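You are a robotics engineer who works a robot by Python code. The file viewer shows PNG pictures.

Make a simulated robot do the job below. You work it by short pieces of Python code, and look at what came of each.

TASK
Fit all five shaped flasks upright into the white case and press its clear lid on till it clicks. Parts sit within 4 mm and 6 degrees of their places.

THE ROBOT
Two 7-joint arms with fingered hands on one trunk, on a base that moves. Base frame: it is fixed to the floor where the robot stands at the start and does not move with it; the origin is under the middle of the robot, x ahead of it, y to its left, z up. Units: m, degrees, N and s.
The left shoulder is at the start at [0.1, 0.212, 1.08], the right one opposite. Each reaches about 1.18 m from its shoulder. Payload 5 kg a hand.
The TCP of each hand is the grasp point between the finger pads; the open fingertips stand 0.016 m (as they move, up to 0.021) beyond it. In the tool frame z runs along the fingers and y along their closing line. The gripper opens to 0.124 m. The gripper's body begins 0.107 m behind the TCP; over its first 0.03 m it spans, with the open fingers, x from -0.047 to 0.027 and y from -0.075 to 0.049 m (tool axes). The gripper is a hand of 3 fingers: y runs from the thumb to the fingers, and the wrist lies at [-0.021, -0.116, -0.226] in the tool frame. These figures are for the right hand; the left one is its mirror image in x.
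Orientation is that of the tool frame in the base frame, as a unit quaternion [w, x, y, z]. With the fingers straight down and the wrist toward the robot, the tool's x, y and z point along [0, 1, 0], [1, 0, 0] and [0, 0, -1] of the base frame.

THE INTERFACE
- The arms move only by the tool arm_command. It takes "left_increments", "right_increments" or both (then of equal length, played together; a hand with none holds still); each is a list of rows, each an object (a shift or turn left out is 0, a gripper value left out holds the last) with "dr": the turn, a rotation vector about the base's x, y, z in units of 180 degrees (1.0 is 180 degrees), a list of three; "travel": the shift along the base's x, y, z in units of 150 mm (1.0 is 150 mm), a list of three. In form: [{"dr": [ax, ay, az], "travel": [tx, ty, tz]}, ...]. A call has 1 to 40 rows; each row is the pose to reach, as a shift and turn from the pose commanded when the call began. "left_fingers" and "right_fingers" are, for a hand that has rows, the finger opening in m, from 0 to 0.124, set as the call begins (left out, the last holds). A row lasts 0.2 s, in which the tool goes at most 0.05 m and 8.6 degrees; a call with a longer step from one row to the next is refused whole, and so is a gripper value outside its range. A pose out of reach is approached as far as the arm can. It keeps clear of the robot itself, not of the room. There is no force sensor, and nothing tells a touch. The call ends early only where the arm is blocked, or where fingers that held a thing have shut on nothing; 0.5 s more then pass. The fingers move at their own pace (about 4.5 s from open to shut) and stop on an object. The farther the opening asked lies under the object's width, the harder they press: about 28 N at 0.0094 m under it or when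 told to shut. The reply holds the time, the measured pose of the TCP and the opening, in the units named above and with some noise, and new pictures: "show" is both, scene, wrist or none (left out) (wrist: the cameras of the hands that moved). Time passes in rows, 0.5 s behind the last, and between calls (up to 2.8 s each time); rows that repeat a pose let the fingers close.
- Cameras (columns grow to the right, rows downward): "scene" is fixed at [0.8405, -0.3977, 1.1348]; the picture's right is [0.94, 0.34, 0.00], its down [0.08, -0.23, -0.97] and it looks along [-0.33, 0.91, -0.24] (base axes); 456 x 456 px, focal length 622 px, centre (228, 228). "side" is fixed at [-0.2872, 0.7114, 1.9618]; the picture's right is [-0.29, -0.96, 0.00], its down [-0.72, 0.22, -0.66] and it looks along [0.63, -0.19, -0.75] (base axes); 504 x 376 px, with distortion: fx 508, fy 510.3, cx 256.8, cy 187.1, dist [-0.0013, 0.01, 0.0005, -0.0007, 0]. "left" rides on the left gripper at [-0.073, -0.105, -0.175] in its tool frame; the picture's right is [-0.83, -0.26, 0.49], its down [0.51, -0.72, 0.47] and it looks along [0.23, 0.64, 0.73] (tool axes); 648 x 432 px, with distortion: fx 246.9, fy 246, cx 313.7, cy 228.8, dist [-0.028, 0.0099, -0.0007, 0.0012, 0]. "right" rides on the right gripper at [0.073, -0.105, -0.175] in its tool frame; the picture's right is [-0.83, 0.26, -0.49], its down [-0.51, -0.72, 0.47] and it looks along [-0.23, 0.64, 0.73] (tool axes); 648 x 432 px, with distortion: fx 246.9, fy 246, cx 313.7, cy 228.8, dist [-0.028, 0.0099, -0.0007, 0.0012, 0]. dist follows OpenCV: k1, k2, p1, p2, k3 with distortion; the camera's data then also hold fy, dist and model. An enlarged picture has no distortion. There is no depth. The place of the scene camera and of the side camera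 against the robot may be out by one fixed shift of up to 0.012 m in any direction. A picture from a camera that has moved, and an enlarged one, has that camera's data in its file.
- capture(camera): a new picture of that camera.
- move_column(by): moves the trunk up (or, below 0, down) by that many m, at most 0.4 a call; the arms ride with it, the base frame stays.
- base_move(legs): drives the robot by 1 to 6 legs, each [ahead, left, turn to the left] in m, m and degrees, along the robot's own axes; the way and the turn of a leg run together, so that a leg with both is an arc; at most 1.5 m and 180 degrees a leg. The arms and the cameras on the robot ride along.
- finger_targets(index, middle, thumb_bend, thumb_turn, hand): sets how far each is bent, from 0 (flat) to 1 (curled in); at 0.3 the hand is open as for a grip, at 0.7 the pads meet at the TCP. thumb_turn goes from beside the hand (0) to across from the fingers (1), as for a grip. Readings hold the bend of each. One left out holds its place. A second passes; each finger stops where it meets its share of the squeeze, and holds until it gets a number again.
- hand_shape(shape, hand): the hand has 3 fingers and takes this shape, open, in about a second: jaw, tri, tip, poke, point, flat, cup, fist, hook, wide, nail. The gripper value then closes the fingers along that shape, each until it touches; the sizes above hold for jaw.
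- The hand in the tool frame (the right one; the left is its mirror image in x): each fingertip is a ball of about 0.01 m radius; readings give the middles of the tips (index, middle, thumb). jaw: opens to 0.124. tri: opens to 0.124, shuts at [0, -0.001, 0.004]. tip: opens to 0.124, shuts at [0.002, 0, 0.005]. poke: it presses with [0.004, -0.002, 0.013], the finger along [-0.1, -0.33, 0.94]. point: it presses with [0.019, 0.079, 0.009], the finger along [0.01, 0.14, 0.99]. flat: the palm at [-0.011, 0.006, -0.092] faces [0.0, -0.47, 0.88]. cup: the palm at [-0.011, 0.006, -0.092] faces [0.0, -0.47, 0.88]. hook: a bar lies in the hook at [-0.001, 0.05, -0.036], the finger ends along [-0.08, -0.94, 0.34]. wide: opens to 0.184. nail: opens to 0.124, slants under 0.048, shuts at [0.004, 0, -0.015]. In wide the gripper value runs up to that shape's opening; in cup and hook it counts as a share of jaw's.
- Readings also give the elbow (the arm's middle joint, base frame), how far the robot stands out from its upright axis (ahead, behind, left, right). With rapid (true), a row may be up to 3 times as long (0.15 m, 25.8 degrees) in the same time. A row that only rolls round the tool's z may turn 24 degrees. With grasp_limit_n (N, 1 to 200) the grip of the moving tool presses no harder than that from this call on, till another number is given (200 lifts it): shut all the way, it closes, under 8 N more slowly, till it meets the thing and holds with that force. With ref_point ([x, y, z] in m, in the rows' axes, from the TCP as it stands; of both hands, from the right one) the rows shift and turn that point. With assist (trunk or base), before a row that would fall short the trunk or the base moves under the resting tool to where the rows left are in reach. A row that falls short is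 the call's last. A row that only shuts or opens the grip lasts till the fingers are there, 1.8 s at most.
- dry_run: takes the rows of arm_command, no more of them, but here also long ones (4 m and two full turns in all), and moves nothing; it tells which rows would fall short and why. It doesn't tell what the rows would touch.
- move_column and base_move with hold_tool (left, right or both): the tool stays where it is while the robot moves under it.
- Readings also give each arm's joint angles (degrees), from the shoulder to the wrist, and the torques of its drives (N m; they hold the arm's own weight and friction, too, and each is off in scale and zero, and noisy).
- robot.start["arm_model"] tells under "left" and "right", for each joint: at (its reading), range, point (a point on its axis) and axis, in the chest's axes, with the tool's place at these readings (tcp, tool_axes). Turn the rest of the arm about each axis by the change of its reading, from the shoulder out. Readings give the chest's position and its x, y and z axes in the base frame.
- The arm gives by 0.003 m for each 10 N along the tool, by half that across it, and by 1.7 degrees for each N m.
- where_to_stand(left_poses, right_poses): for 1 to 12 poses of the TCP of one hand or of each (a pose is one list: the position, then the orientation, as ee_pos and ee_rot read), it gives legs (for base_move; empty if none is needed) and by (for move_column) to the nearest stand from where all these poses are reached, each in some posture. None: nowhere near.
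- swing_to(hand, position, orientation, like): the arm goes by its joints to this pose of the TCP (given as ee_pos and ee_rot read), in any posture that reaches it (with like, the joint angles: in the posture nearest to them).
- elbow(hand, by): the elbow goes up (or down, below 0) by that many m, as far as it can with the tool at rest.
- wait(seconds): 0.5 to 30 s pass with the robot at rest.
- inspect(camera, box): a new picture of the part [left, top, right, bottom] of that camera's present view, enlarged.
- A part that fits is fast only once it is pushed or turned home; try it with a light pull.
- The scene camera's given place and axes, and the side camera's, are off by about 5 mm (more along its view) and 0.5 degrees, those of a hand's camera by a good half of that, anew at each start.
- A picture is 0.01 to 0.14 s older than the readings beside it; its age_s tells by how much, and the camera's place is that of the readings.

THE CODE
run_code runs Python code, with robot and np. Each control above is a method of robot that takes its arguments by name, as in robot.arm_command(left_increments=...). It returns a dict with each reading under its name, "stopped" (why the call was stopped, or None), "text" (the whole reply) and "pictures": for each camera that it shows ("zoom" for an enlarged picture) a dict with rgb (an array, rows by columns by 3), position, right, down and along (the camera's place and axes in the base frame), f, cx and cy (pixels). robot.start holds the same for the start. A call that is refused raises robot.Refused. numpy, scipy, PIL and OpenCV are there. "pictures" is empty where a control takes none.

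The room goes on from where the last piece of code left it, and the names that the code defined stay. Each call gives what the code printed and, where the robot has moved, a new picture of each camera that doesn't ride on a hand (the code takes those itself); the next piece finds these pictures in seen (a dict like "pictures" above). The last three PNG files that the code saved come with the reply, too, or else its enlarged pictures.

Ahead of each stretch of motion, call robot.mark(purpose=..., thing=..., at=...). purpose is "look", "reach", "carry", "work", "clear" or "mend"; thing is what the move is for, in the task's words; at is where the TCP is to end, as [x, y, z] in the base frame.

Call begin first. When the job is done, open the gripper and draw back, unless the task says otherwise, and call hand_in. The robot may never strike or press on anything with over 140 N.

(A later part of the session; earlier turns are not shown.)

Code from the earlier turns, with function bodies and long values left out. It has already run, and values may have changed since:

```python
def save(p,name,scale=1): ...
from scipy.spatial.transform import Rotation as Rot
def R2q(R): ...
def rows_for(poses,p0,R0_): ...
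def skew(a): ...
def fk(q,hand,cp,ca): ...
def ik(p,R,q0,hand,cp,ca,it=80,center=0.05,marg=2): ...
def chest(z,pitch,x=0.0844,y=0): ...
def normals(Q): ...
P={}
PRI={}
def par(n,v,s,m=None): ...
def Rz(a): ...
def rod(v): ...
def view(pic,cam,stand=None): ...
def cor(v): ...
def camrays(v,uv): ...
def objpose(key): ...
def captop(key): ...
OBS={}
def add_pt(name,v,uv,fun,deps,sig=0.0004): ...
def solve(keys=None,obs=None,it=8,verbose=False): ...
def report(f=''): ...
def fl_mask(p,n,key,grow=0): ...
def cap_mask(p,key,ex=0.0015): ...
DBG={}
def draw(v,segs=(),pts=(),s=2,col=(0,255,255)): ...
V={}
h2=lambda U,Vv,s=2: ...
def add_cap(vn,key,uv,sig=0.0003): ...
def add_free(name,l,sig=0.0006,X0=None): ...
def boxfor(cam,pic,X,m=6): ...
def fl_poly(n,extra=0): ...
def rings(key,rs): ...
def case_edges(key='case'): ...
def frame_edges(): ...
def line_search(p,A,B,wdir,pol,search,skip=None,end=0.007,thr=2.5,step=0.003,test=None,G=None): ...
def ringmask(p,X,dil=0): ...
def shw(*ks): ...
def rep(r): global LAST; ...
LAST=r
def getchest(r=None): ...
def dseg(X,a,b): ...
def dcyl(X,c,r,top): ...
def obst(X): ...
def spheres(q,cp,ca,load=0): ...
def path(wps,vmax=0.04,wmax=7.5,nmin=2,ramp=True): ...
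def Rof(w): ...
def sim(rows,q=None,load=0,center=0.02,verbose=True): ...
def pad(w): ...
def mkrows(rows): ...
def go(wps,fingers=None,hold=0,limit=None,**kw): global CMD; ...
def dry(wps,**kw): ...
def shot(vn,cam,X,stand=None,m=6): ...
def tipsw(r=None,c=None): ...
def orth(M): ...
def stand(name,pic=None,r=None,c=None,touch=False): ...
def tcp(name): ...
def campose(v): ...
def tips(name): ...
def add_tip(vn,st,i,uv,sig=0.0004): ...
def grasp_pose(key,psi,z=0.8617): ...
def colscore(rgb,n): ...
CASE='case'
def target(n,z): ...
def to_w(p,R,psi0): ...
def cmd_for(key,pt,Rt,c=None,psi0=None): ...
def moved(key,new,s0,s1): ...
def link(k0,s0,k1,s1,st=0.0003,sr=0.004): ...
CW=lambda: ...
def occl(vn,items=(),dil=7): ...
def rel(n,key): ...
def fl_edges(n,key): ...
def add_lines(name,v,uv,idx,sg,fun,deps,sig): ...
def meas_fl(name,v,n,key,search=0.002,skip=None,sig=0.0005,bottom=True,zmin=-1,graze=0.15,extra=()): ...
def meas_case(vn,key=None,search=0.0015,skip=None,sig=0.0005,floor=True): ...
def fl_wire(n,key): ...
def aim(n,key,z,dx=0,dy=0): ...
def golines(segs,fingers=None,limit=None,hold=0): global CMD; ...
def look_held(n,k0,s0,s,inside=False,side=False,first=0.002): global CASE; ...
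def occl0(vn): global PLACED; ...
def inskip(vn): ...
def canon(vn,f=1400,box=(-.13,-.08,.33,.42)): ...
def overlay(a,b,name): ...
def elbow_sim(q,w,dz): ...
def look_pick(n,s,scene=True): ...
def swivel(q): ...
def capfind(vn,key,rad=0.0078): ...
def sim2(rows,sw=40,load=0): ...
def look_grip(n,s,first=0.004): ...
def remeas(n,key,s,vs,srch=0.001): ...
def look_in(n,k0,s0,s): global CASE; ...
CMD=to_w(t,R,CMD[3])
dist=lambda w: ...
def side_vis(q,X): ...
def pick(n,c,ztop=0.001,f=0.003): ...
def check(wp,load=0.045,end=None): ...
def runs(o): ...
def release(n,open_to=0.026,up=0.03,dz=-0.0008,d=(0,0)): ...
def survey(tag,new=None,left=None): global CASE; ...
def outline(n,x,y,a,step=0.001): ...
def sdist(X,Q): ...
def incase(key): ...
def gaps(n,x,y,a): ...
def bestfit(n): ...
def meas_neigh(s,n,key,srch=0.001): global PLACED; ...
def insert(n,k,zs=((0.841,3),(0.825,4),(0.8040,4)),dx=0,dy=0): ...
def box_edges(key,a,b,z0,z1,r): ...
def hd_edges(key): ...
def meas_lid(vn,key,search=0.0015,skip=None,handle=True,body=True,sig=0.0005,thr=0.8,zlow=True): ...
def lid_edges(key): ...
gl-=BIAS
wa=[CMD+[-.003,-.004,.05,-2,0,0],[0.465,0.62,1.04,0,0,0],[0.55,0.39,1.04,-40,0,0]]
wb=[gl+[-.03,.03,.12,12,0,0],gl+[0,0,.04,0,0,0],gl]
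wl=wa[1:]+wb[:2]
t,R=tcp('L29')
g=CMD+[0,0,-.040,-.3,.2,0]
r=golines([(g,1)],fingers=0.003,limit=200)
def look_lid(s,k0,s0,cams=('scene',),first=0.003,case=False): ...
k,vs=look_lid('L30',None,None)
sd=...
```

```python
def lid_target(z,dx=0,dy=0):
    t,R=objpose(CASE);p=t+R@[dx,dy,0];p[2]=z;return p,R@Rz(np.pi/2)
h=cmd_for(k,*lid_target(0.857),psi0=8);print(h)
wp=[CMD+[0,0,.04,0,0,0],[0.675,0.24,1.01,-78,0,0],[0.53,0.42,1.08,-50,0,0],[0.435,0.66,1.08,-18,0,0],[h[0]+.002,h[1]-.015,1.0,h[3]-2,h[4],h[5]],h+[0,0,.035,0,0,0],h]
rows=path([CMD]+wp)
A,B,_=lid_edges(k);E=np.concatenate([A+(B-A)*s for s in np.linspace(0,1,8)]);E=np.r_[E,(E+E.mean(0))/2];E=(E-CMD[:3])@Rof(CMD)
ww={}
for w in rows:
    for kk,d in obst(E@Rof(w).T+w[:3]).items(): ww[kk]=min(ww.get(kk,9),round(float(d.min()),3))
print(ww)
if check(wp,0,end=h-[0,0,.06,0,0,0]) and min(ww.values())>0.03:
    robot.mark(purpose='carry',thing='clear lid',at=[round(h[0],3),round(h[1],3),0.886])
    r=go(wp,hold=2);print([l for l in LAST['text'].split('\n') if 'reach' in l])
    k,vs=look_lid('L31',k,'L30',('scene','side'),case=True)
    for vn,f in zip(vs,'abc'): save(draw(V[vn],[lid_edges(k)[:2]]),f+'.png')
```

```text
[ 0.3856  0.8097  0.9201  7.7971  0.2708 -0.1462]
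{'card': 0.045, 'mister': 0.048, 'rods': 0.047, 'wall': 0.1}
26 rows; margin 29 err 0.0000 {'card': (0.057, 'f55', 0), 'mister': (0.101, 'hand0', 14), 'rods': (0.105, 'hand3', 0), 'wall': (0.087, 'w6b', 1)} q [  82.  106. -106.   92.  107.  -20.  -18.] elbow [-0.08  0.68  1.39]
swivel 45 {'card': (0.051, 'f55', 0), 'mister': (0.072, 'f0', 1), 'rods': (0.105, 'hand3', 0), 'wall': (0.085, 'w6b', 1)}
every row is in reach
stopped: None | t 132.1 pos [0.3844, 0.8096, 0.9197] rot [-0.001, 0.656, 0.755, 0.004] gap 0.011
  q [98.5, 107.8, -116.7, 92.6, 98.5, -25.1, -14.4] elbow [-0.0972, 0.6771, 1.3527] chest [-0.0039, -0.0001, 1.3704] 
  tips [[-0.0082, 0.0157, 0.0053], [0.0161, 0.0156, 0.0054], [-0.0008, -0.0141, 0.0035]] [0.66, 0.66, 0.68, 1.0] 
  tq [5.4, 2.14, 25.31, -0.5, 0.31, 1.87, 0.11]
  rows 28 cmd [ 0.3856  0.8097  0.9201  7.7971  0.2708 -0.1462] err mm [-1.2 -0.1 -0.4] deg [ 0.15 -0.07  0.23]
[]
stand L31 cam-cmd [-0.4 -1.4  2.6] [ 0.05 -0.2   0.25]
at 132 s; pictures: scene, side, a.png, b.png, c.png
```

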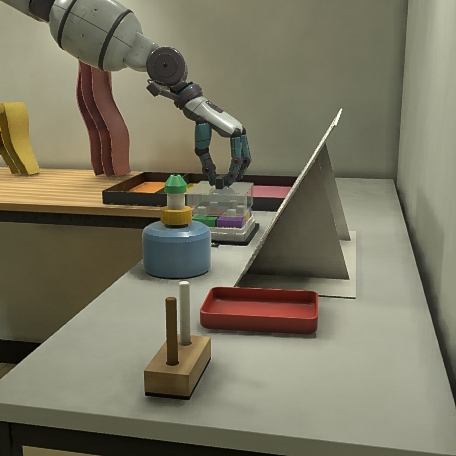

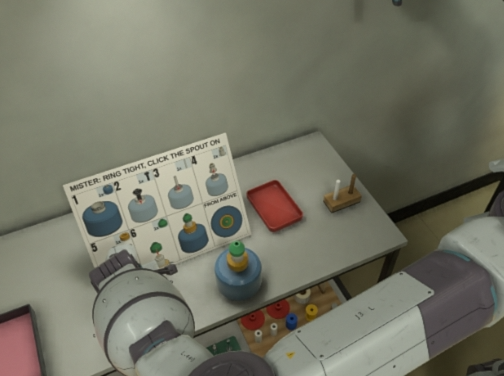

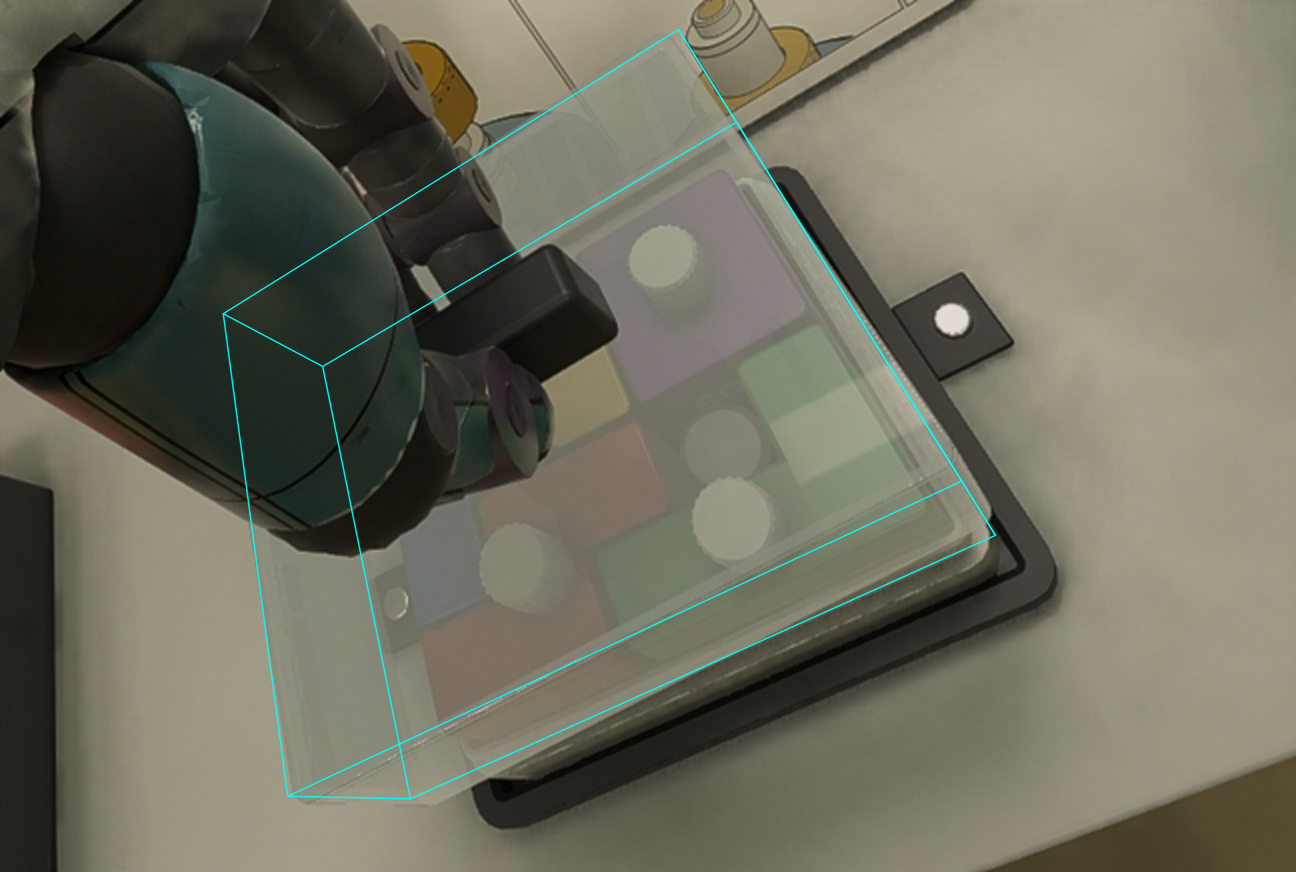

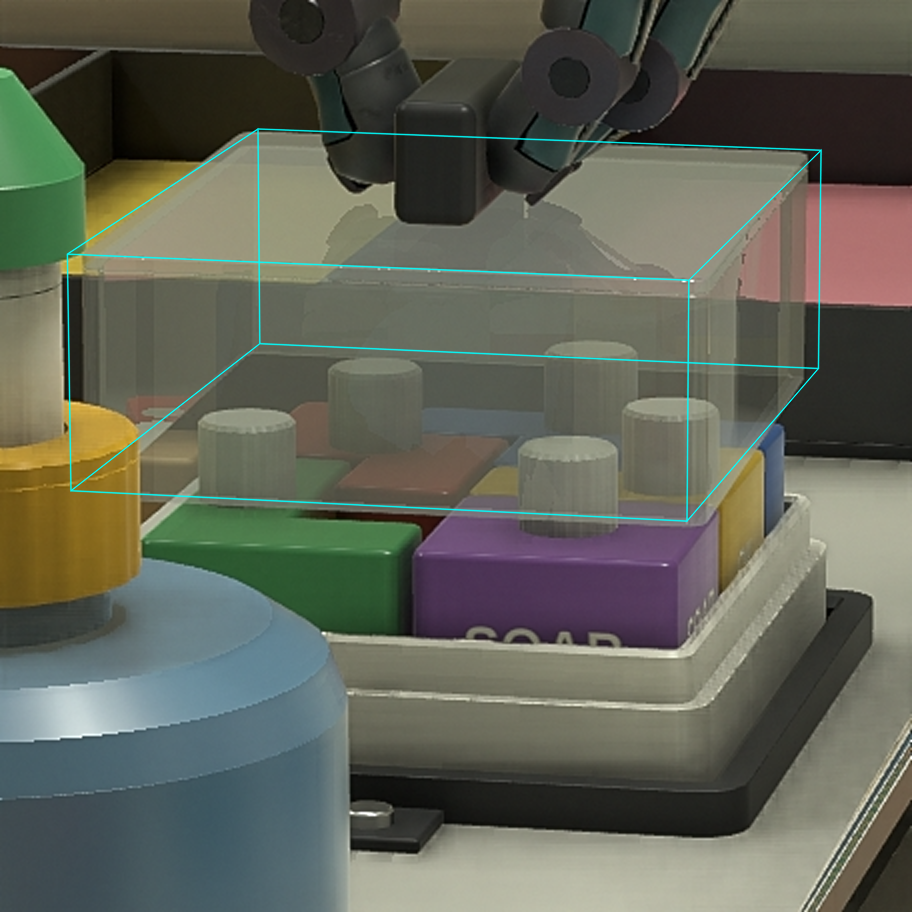

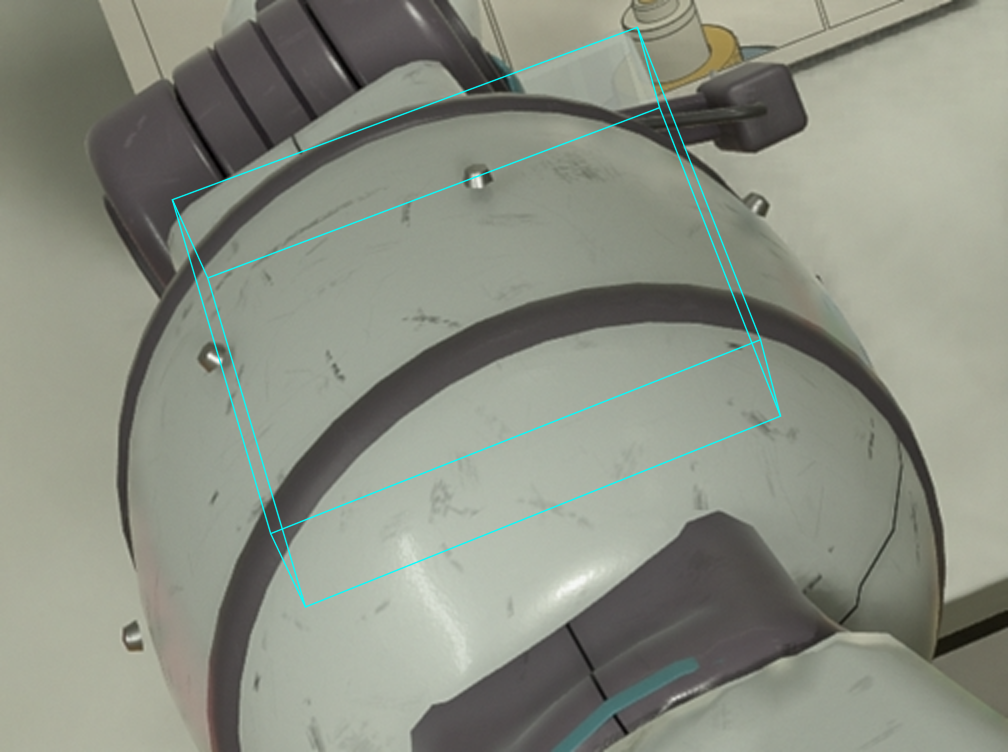

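```python
def lidrel(k):
    t,R=objpose(CASE);p,Q=objpose(k);d=R.T@(p-t);rv=np.degrees(Rot.from_matrix(R.T@Q@Rz(-np.pi/2)).as_rotvec())
    print(k,'rel case mm',(d*1000).round(2),'z',p[2].round(4),'rot deg',rv.round(2))
lidrel(k)
for srch in(.003,.002,.0012,.0008):
    for vn in ['L31c','L31C']:
        print(vn,meas_lid(vn,k,srch,skip=occl0(vn)),end=' ')
    p=cor(V['L31c']);sk=occl0('L31c')|ringmask(p,np.r_[lid_edges(k)[0],hd_edges(k)[0]],9)
    print(meas_case('L31c',search=min(srch,.002),skip=sk,floor=False))
    sd=solve([k,'v_L31']);lidrel(k)
print(sd,P['v_L31']);report('L31')
for vn,f in zip(['L31c','L31C'],'ab'):
    save(draw(V[vn],[lid_edges(k)[:2]],[DBG['lid_'+vn],DBG['hd_'+vn],DBG.get('frame_'+vn,[]),DBG.get('case_'+vn,[])]),f+'.png')
save(V['L31C']['pic'] if 'pic' in V['L31C'] else cor(V['L31C']),'c.png',2)
```

```text
lid_L31 rel case mm [-3.   -1.32 57.18] z 0.8572 rot deg [-0.14  0.24 -0.02]
L31c [9, 98] L31C [69, 132] (41, 79)
lid_L31 rel case mm [-3.63 -0.29 56.19] z 0.8562 rot deg [0.19 1.1  2.04]
L31c [9, 100] L31C [70, 134] (37, 79)
lid_L31 rel case mm [-3.65 -0.29 56.18] z 0.8562 rot deg [0.18 1.11 2.07]
L31c [9, 100] L31C [70, 132] (37, 79)
lid_L31 rel case mm [-3.65 -0.3  56.19] z 0.8562 rot deg [0.19 1.12 2.07]
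L31c [9, 100] L31C [68, 132] (37, 79)
lid_L31 rel case mm [-3.65 -0.3  56.2 ] z 0.8562 rot deg [0.18 1.12 2.07]
{'lid_L31': array([0.0001, 0.0002, 0.0001, 0.001 , 0.0014, 0.0014]), 'v_L31': array([0.0001, 0.0002, 0.0002, 0.0014, 0.0014, 0.001 ])} [-0.0001  0.0005 -0.0003 -0.0016  0.0014 -0.0013]
   hd_L31c 9 rms 0.52 med 0.59
   lid_L31c 100 rms 0.27 med 0.23
   hd_L31C 68 rms 0.46 med 0.22
   lid_L31C 132 rms 0.34 med 0.33
   case_L31c 37 rms 0.14 med 0.14
   frame_L31c 79 rms 0.07 med 0.05
at 132 s; pictures: a.png, b.png, c.png
```

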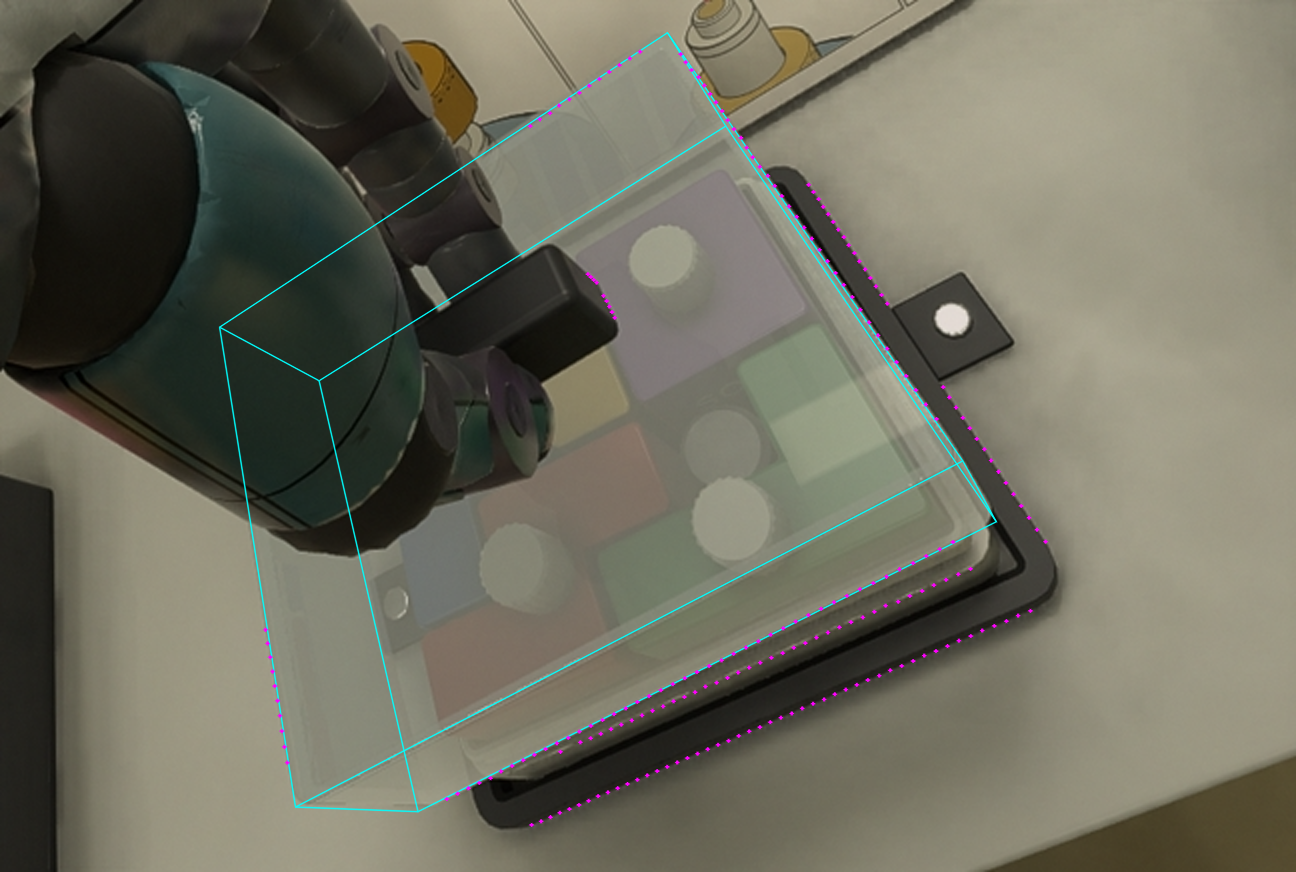

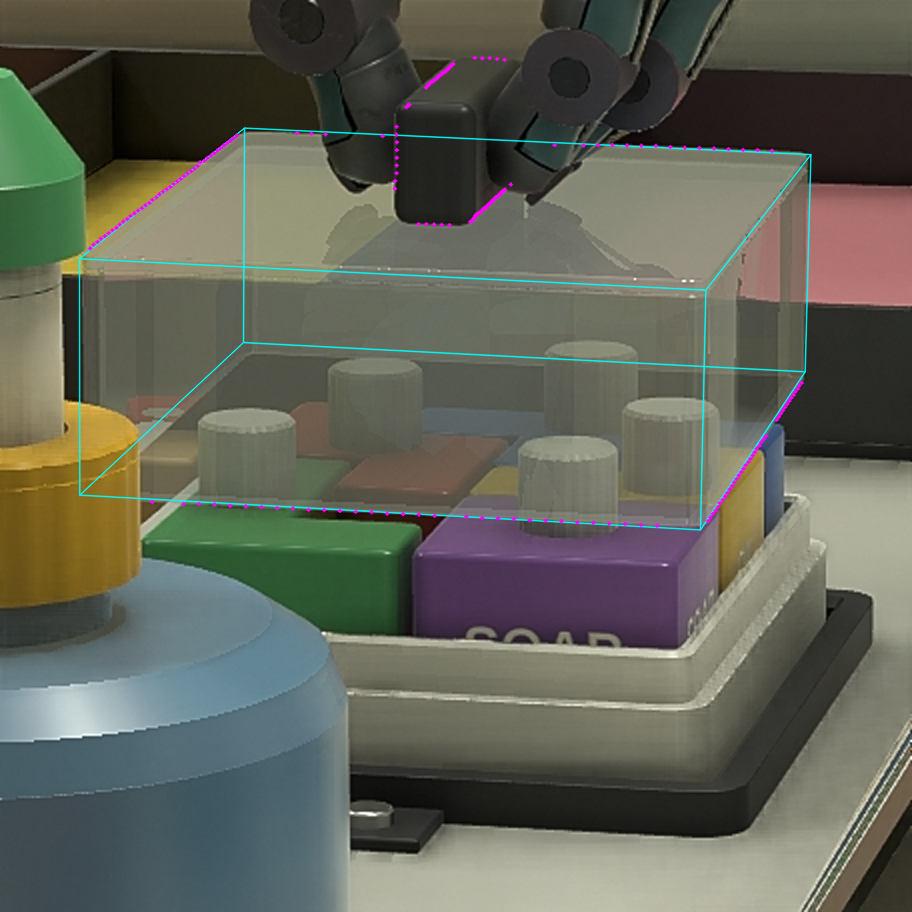

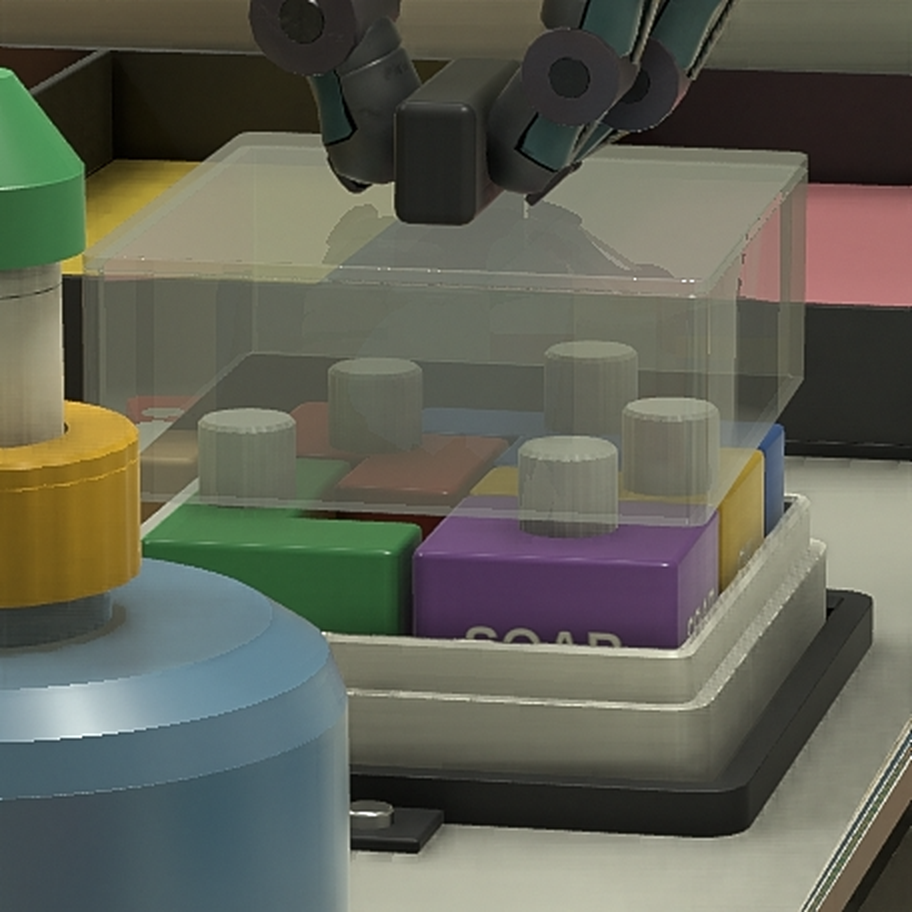

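```python
def edge_res(name):
    f=OBS[name][0];cv=dict(zip(f.__code__.co_freevars,[c.cell_contents for c in f.__closure__]));r=f()*OBS[name][2]*1000;idx=cv['idx'];sg=cv['sg']
    for e in np.unique(idx):
        m=idx==e;x=r[m]*np.where(sg[m]==0,1,sg[m]);print('  ',name,e,m.sum(),'mean %.2f first %.2f last %.2f'%(x.mean(),x[:3].mean(),x[-3:].mean()))
for n in [o for o in OBS if o.startswith('lid_') or o.startswith('hd_')]:
    edge_res(n)
print(PRI['ldim'])
for kk in P:
    if kk.startswith('lid'): print(kk,P[kk])
```

```text
hd_clid 2 21 mean -0.43 first -0.04 last -0.46
   hd_clid 3 4 mean 0.02 first 0.01 last 0.04
   hd_clid 4 34 mean -0.01 first -0.04 last -0.01
   hd_clid 5 4 mean -0.14 first -0.18 last -0.11
   hd_clid 8 11 mean -0.11 first -0.11 last -0.11
   hd_clid 10 4 mean -0.09 first -0.07 last -0.07
   lid_clid 2 20 mean 0.01 first -0.06 last 0.13
   lid_clid 3 35 mean 0.48 first 0.53 last 0.47
   lid_clid 4 40 mean -0.01 first -0.16 last 0.21
   lid_clid 5 27 mean 0.65 first 0.73 last 0.68
   hd_llid 0 34 mean 0.15 first 0.12 last 0.21
   hd_llid 1 5 mean -0.38 first -0.43 last -0.35
   hd_llid 6 34 mean -0.06 first -0.12 last -0.03
   hd_llid 7 5 mean 0.31 first 0.31 last 0.31
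   hd_llid 8 11 mean 0.51 first 0.51 last 0.51
   hd_llid 10 11 mean -0.30 first -0.28 last -0.29
   lid_llid 0 38 mean 0.07 first 0.17 last 0.06
   lid_llid 1 35 mean 0.23 first 0.19 last 0.28
   lid_llid 6 43 mean 0.60 first 0.46 last 0.71
   lid_llid 7 35 mean -0.39 first -0.56 last -0.28
   hd_rlid 2 34 mean -0.03 first -0.06 last 0.05
   hd_rlid 4 34 mean -0.01 first -0.01 last -0.00
   hd_rlid 7 5 mean -0.03 first -0.03 last -0.03
   hd_rlid 9 11 mean 0.05 first 0.15 last -0.04
   hd_rlid 11 8 mean 0.07 first 0.14 last 0.05
   lid_rlid 0 43 mean 0.05 first 0.04 last 0.07
   lid_rlid 1 35 mean -0.10 first -0.10 last -0.17
   lid_rlid 2 39 mean 0.07 first 0.20 last -0.35
   lid_rlid 7 35 mean -0.07 first -0.16 last -0.05
   hd_L1lid 0 34 mean -0.05 first -0.06 last -0.05
   hd_L1lid 1 5 mean 0.06 first 0.06 last 0.06
   hd_L1lid 6 34 mean 0.02 first -0.01 last 0.03
   hd_L1lid 7 5 mean -0.17 first -0.17 last -0.17
   hd_L1lid 8 11 mean 0.06 first 0.11 last 0.02
   hd_L1lid 10 11 mean 0.10 first 0.14 last 0.02
   lid_L1lid 0 43 mean -0.16 first -0.08 last -0.31
   lid_L1lid 1 35 mean 0.09 first 0.07 last 0.14
   lid_L1lid 2 43 mean -0.28 first -0.15 last -0.36
   lid_L1lid 7 33 mean 0.21 first 0.05 last 0.34
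   hd_slid 0 34 mean 0.30 first 0.29 last 0.34
   hd_slid 1 5 mean 0.00 first -0.01 last 0.03
   hd_slid 6 34 mean -0.30 first -0.32 last -0.18
   hd_slid 7 5 mean -0.08 first -0.08 last -0.08
   hd_slid 8 11 mean 0.29 first 0.29 last 0.29
   hd_slid 10 11 mean -0.20 first -0.20 last -0.20
   lid_slid 0 43 mean -0.43 first -0.45 last -0.30
   lid_slid 1 35 mean -0.85 first -0.75 last -0.87
   lid_slid 6 43 mean 0.22 first 0.11 last 0.51
   lid_slid 7 29 mean -0.64 first -0.70 last -0.61
   hd_L29p 0 5 mean 0.16 first 0.16 last 0.16
   hd_L29p 6 16 mean -0.12 first -0.13 last -0.10
   hd_L29p 7 5 mean -0.52 first -0.53 last -0.50
   hd_L29p 8 11 mean -0.35 first -0.37 last -0.37
   lid_L29p 0 14 mean 0.09 first -0.02 last 0.17
   lid_L29p 1 10 mean -0.23 first -0.25 last -0.19
   lid_L29p 3 35 mean 0.09 first 0.04 last 0.13
   lid_L29p 6 43 mean 0.06 first -0.17 last 0.24
   hd_L30c 7 5 mean -0.59 first -0.59 last -0.59
   hd_L30c 8 4 mean -0.41 first -0.42 last -0.39
   lid_L30c 0 12 mean 0.18 first 0.06 last 0.26
   lid_L30c 1 9 mean -0.42 first -0.39 last -0.39
   lid_L30c 3 35 mean 0.06 first 0.04 last 0.05
   lid_L30c 6 43 mean 0.08 first -0.15 last 0.28
   hd_L30C 2 5 mean 0.19 first 0.21 last 0.18
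   hd_L30C 3 5 mean 0.07 first 0.10 last 0.04
   hd_L30C 4 23 mean -0.22 first -0.35 last -0.21
   hd_L30C 5 4 mean -0.46 first -0.49 last -0.43
   hd_L30C 8 11 mean -0.14 first -0.15 last -0.14
   lid_L30C 2 20 mean -0.09 first 0.00 last -0.16
   lid_L30C 3 35 mean 0.29 first 0.14 last 0.42
   lid_L30C 4 43 mean 0.19 first 0.29 last 0.06
   lid_L30C 5 31 mean 0.35 first 0.40 last 0.40
   hd_L31c 7 5 mean -0.61 first -0.59 last -0.63
   hd_L31c 8 4 mean -0.38 first -0.38 last -0.38
   lid_L31c 0 12 mean -0.37 first -0.19 last -0.64
   lid_L31c 1 10 mean 0.31 first 0.39 last 0.28
   lid_L31c 3 35 mean 0.18 first 0.31 last -0.33
   lid_L31c 6 43 mean 0.07 first 0.32 last -0.16
   hd_L31C 1 5 mean 0.08 first 0.08 last 0.11
   hd_L31C 2 23 mean -0.17 first -0.15 last -0.47
   hd_L31C 4 26 mean -0.54 first -0.64 last -0.32
   hd_L31C 7 5 mean -0.96 first -0.95 last -0.98
   hd_L31C 11 9 mean -0.13 first -0.02 last -0.15
   lid_L31C 1 19 mean 0.04 first 0.40 last -0.50
   lid_L31C 2 43 mean 0.10 first -0.22 last 0.37
   lid_L31C 4 39 mean 0.46 first 0.27 last 0.63
   lid_L31C 7 31 mean 0.11 first 0.52 last -0.33
(array([0.0714, 0.0588, 0.0467, 0.0299, 0.0079, 0.0238, 0.0031, 0.    ]), array([0.003, 0.003, 0.004, 0.004, 0.002, 0.003, 0.001, 0.002]))
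lid [0.6986 0.2241 0.0844]
lid_L30 [0.6988 0.221  0.8011 0.0063 0.0046 0.0846]
lid_L31 [0.3846 0.8114 0.8562 0.     0.0199 1.7485]
at 132 s; pictures: none, as the robot has not moved
```

```python
def fit_lid(k,s,srchs=(.002,.0012,.0008),extra=()):
    for srch in srchs:
        for vn in [s+'c',s+'C']:
            meas_lid(vn,k,srch,skip=occl0(vn))
        p=cor(V[s+'c']);sk=occl0(s+'c')|ringmask(p,np.r_[lid_edges(k)[0],hd_edges(k)[0]],9)
        meas_case(s+'c',search=min(srch,.002),skip=sk,floor=False)
        sd=solve([k,'v_'+s]+list(extra));lidrel(k)
    print(P['v_'+s]);report(s)
    for vn in [s+'c',s+'C']:
        for nm in('lid_','hd_'):
            if nm+vn in OBS: edge_res(nm+vn)
    for vn,f in zip([s+'c',s+'C'],'ab'):
        save(draw(V[vn],[lid_edges(k)[:2]],[DBG['lid_'+vn],DBG['hd_'+vn],DBG.get('frame_'+vn,[]),DBG.get('case_'+vn,[])]),f+'.png')
k2,vs=look_lid('L31b',k,'L31',('scene',),case=True)
fit_lid(k2,'L31b')
save(cor(V['L31bc']),'c.png',2)
```

```text
stand L31b cam-cmd [-0.4 -1.4  2.6] [ 0.05 -0.2   0.25]
lid_L31b rel case mm [-3.63 -0.26 56.22] z 0.8562 rot deg [0.21 1.1  2.06]
lid_L31b rel case mm [-3.64 -0.28 56.21] z 0.8562 rot deg [0.2  1.1  2.07]
lid_L31b rel case mm [-3.64 -0.27 56.21] z 0.8562 rot deg [0.2  1.1  2.07]
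[-0.0001  0.0005 -0.0003 -0.0016  0.0015 -0.0014]
   hd_L31bc 9 rms 0.52 med 0.59
   lid_L31bc 100 rms 0.26 med 0.22
   hd_L31bC 68 rms 0.44 med 0.23
   lid_L31bC 131 rms 0.35 med 0.28
   case_L31bc 36 rms 0.14 med 0.13
   frame_L31bc 79 rms 0.07 med 0.05
   lid_L31bc 0 12 mean -0.37 first -0.22 last -0.63
   lid_L31bc 1 10 mean 0.31 first 0.35 last 0.25
   lid_L31bc 3 35 mean 0.18 first 0.32 last -0.33
   lid_L31bc 6 43 mean 0.07 first 0.31 last -0.17
   hd_L31bc 7 5 mean -0.61 first -0.63 last -0.59
   hd_L31bc 8 4 mean -0.38 first -0.38 last -0.38
   lid_L31bC 1 18 mean 0.03 first 0.35 last -0.46
   lid_L31bC 2 42 mean 0.10 first -0.22 last 0.38
   lid_L31bC 4 40 mean 0.47 first 0.27 last 0.61
   lid_L31bC 7 31 mean 0.11 first 0.60 last -0.33
   hd_L31bC 1 5 mean 0.02 first 0.05 last -0.02
   hd_L31bC 2 23 mean -0.13 first -0.19 last -0.29
   hd_L31bC 4 27 mean -0.52 first -0.60 last -0.34
   hd_L31bC 7 5 mean -0.93 first -0.89 last -0.96
   hd_L31bC 11 8 mean -0.18 first -0.13 last -0.20
at 132 s; pictures: a.png, b.png, c.png
```

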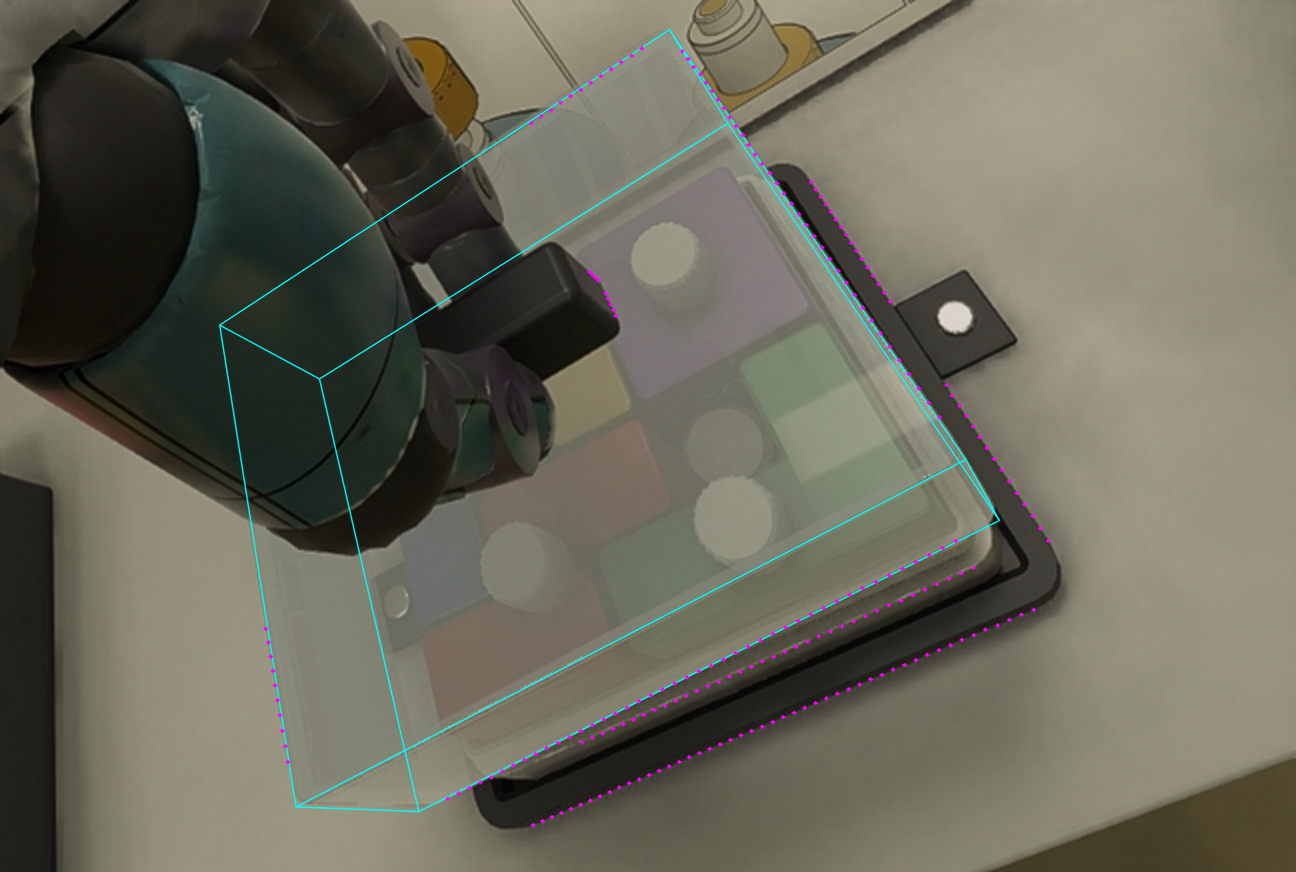

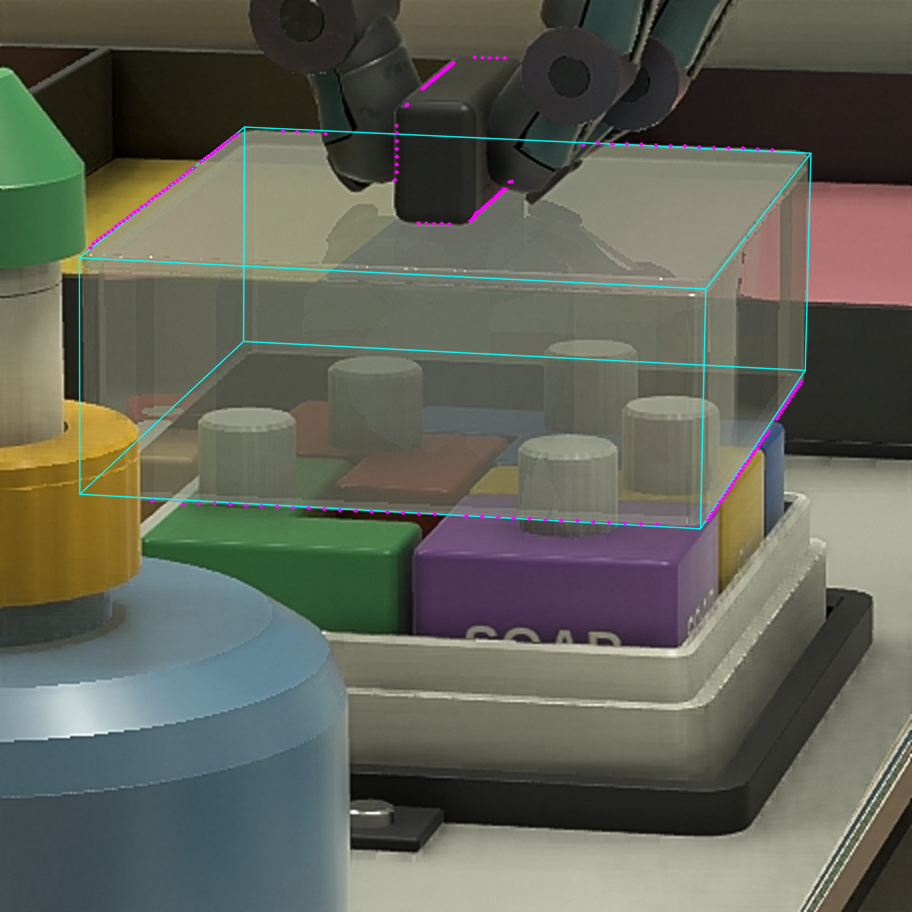

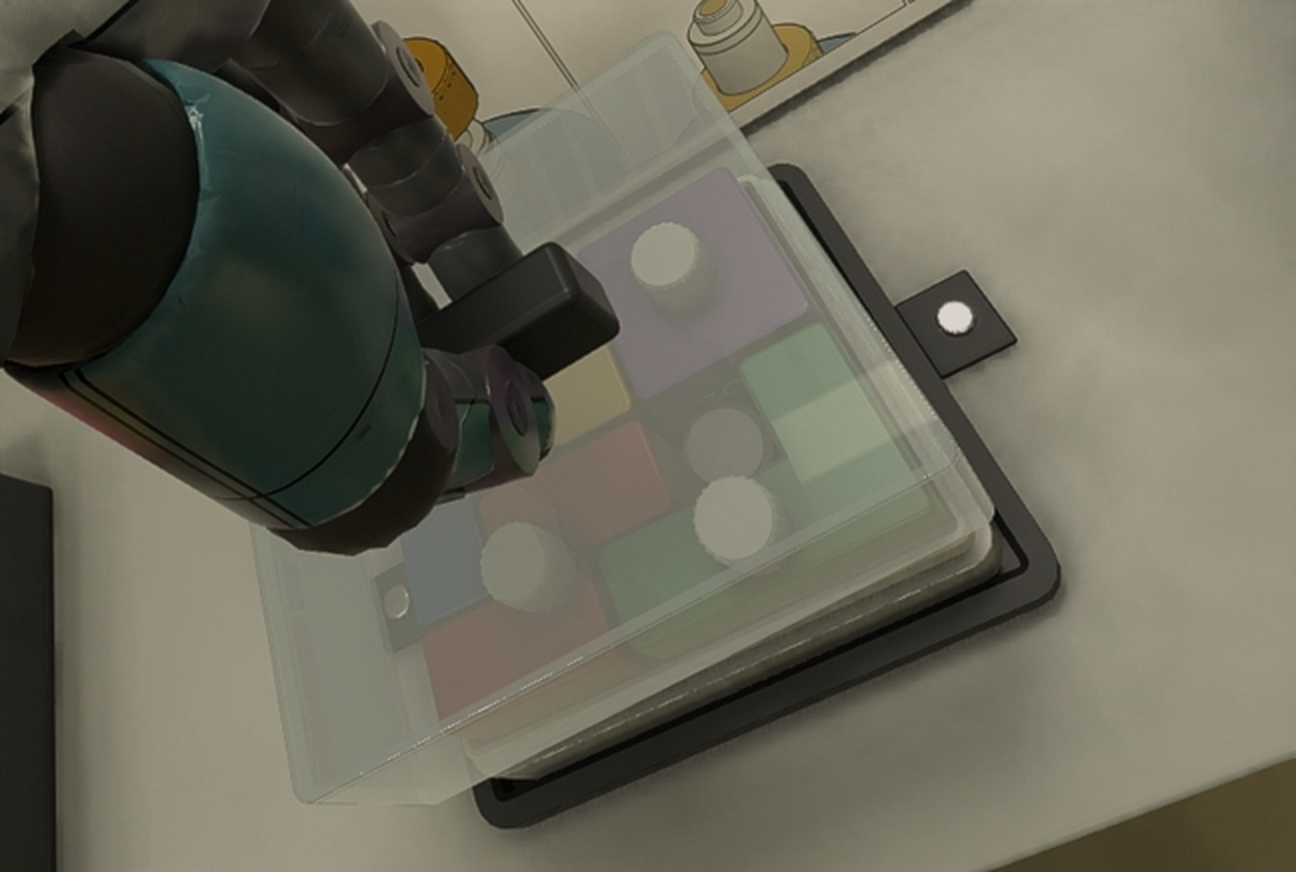

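```python
def loosen(name,s_pt=0.00012,s_edge=0.0004):
    f,deps,sig=OBS[name];cv=dict(zip(f.__code__.co_freevars,[c.cell_contents for c in f.__closure__]));idx=cv['idx']
    def g():
        r=f()*sig;out=[]
        for e in np.unique(idx):
            x=r[idx==e];out+=list((x-x.mean())/s_pt)+[x.mean()/s_edge]
        return np.array(out)
    OBS['lo_'+name]=(g,deps,s_pt);return 'lo_'+name
def fit_loose(k,s,which=('c','C')):
    names=[loosen(nm+s+c) for c in which for nm in('lid_','hd_') if nm+s+c in OBS]
    sd=solve([k,'v_'+s],obs=names+[o for o in('frame_'+s+'c','case_'+s+'c') if o in OBS]);lidrel(k);print('  sd',(sd[k][:3]*1000).round(2),np.degrees(sd[k][3:]).round(2))
    for n in names: OBS.pop(n)
for w in(('c',),('C',),('c','C')):
    fit_loose(k2,'L31b',w)
for vn in ['L31bc','L31bC']:
    for nm in('lid_','hd_'): edge_res(nm+vn)
P30=P['lid_L30'].copy();v30=P['v_L30'].copy()
t0,R0_=tcp('L30');t1,R1=tcp('L31b');p0,Q0=objpose('lid_L30');p1,Q1=objpose(k2)
print(R0_.T@(p0-t0),R1.T@(p1-t1),np.degrees(Rot.from_matrix((R1.T@Q1)@(R0_.T@Q0).T).as_rotvec()))
```

```text
lid_L31b rel case mm [-4.22 -0.17 56.6 ] z 0.8566 rot deg [0.21 1.07 2.34]
  sd [0.47 0.39 0.86] [0.24 0.39 0.07]
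lid_L31b rel case mm [-1.32 -8.22 57.92] z 0.8579 rot deg [-0.25  0.59  2.17]
  sd [1.62 4.31 0.86] [0.09 0.04 0.08]
lid_L31b rel case mm [-3.45 -0.27 56.37] z 0.8564 rot deg [-0.29  0.61  2.22]
  sd [0.24 0.3  0.2 ] [0.05 0.03 0.04]
   lid_L31bc 0 12 mean -1.07 first -1.02 last -1.22
   lid_L31bc 1 10 mean 0.53 first 0.51 last 0.54
   lid_L31bc 3 35 mean 0.60 first 0.61 last 0.20
   lid_L31bc 6 43 mean 0.32 first 0.29 last 0.35
   hd_L31bc 7 5 mean -0.10 first -0.12 last -0.07
   hd_L31bc 8 4 mean 0.08 first 0.08 last 0.09
   lid_L31bC 1 18 mean 0.29 first 0.31 last 0.34
   lid_L31bC 2 42 mean 0.24 first 0.24 last 0.20
   lid_L31bC 4 40 mean 0.66 first 0.62 last 0.65
   lid_L31bC 7 31 mean 0.91 first 1.01 last 0.86
   hd_L31bC 1 5 mean -0.01 first 0.00 last -0.03
   hd_L31bC 2 23 mean -0.43 first -0.42 last -0.72
   hd_L31bC 4 27 mean -0.19 first -0.20 last -0.10
   hd_L31bC 7 5 mean -0.47 first -0.44 last -0.48
   hd_L31bC 11 8 mean -0.33 first -0.26 last -0.37
[0.0011 0.0004 0.0641] [0.0018 0.0002 0.0647] [ 0.3921 -0.075  -2.3155]
at 132 s; pictures: none, as the robot has not moved
```

```python
k=k2
w1=cmd_for(k,*lid_target(0.8525));w2=cmd_for(k,*lid_target(0.8335));print(w1,w2)
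robot.mark(purpose='carry',thing='clear lid',at=(w2[:3]-[0,0,.012]).round(3).tolist())
r=golines([(w1,2),(w2,3)],hold=1)
k3,vs=look_lid('L32',k,'L31b',('scene',),case=True)
lidrel(k3)
fit_lid(k3,'L32',(.0015,.001));fit_loose(k3,'L32')
for vn in vs:
    for nm in('lid_','hd_'):
        if nm+vn in OBS: edge_res(nm+vn)
save(cor(V['L32C']),'c.png',2)
```

```text
[ 0.3883  0.81    0.9162  5.5825  0.6235 -0.7256] [ 0.3883  0.81    0.8972  5.5825  0.6235 -0.7256]
stopped: None | t 133.6 pos [0.3887, 0.8093, 0.8982] rot [0.002, 0.671, 0.742, 0.012] gap 0.0111
  q [100.3, 106.3, -121.2, 90.5, 104.3, -22.0, -21.8] elbow [-0.0907, 0.6819, 1.3451] chest [-0.0039, -0.0001, 1.3704] 
  tips [[-0.0071, 0.0161, 0.0039], [0.0161, 0.0156, 0.0054], [0.0005, -0.0136, 0.0027]] [0.66, 0.66, 0.67, 1.0] 
  tq [6.35, 0.42, 24.84, -1.02, 0.29, 1.59, 0.15]
  rows 6 cmd [ 0.3883  0.81    0.8972  5.5825  0.6235 -0.7256] err mm [ 0.4 -0.7  1. ] deg [ 0.24 -0.37  0.17]
stand L32 cam-cmd [-0.5  0.4  0.7] [ 0.06 -0.47  0.39]
lid_L32 rel case mm [ 1.43  0.08 33.4 ] z 0.8334 rot deg [ 0.06 -0.27  0.15]
lid_L32 rel case mm [ 0.69 -0.18 33.3 ] z 0.8333 rot deg [ 0.5   0.4  -0.64]
lid_L32 rel case mm [ 0.42 -0.16 33.1 ] z 0.8331 rot deg [ 0.5   0.44 -0.53]
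[-0.0003 -0.0002 -0.0005  0.0001 -0.0018 -0.0011]
   hd_L32c 5 rms 0.77 med 0.77
   lid_L32c 100 rms 0.23 med 0.18
   hd_L32C 65 rms 0.53 med 0.21
   lid_L32C 116 rms 0.35 med 0.30
   case_L32c 37 rms 0.16 med 0.13
   frame_L32c 79 rms 0.10 med 0.07
   lid_L32c 0 12 mean -0.28 first -0.08 last -0.49
   lid_L32c 1 10 mean 0.20 first 0.34 last 0.08
   lid_L32c 3 35 mean 0.07 first 0.21 last -0.12
   lid_L32c 6 43 mean -0.10 first 0.20 last -0.52
   hd_L32c 7 5 mean -0.77 first -0.78 last -0.77
   lid_L32C 1 18 mean -0.12 first 0.20 last -0.65
   lid_L32C 2 34 mean 0.03 first -0.49 last 0.42
   lid_L32C 4 42 mean 0.27 first 0.15 last 0.43
   lid_L32C 7 22 mean 0.37 first 0.53 last 0.08
   hd_L32C 2 25 mean 0.09 first 0.02 last -0.15
   hd_L32C 4 24 mean -0.69 first -0.86 last -0.43
   hd_L32C 7 5 mean -1.00 first -0.97 last -1.03
   hd_L32C 11 11 mean -0.01 first 0.27 last -0.11
lid_L32 rel case mm [ 0.56 -0.09 33.33] z 0.8333 rot deg [-0.25 -0.01 -0.22]
  sd [0.25 0.34 0.23] [0.06 0.05 0.05]
   lid_L32c 0 12 mean -0.99 first -0.93 last -1.04
   lid_L32c 1 10 mean 0.55 first 0.60 last 0.52
   lid_L32c 3 35 mean 0.62 first 0.60 last 0.60
   lid_L32c 6 43 mean -0.09 first -0.18 last -0.14
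   hd_L32c 7 5 mean -0.09 first -0.10 last -0.08
   lid_L32C 1 18 mean 0.31 first 0.34 last 0.31
   lid_L32C 2 34 mean 0.12 first 0.00 last 0.15
   lid_L32C 4 42 mean 0.59 first 0.69 last 0.53
   lid_L32C 7 22 mean 1.70 first 1.60 last 1.66
   hd_L32C 2 25 mean -0.26 first -0.20 last -0.69
   hd_L32C 4 24 mean -0.28 first -0.34 last -0.11
   hd_L32C 7 5 mean -0.28 first -0.26 last -0.30
   hd_L32C 11 11 mean 0.01 first 0.31 last -0.12
at 134 s; pictures: scene, side, a.png, b.png, c.png
```

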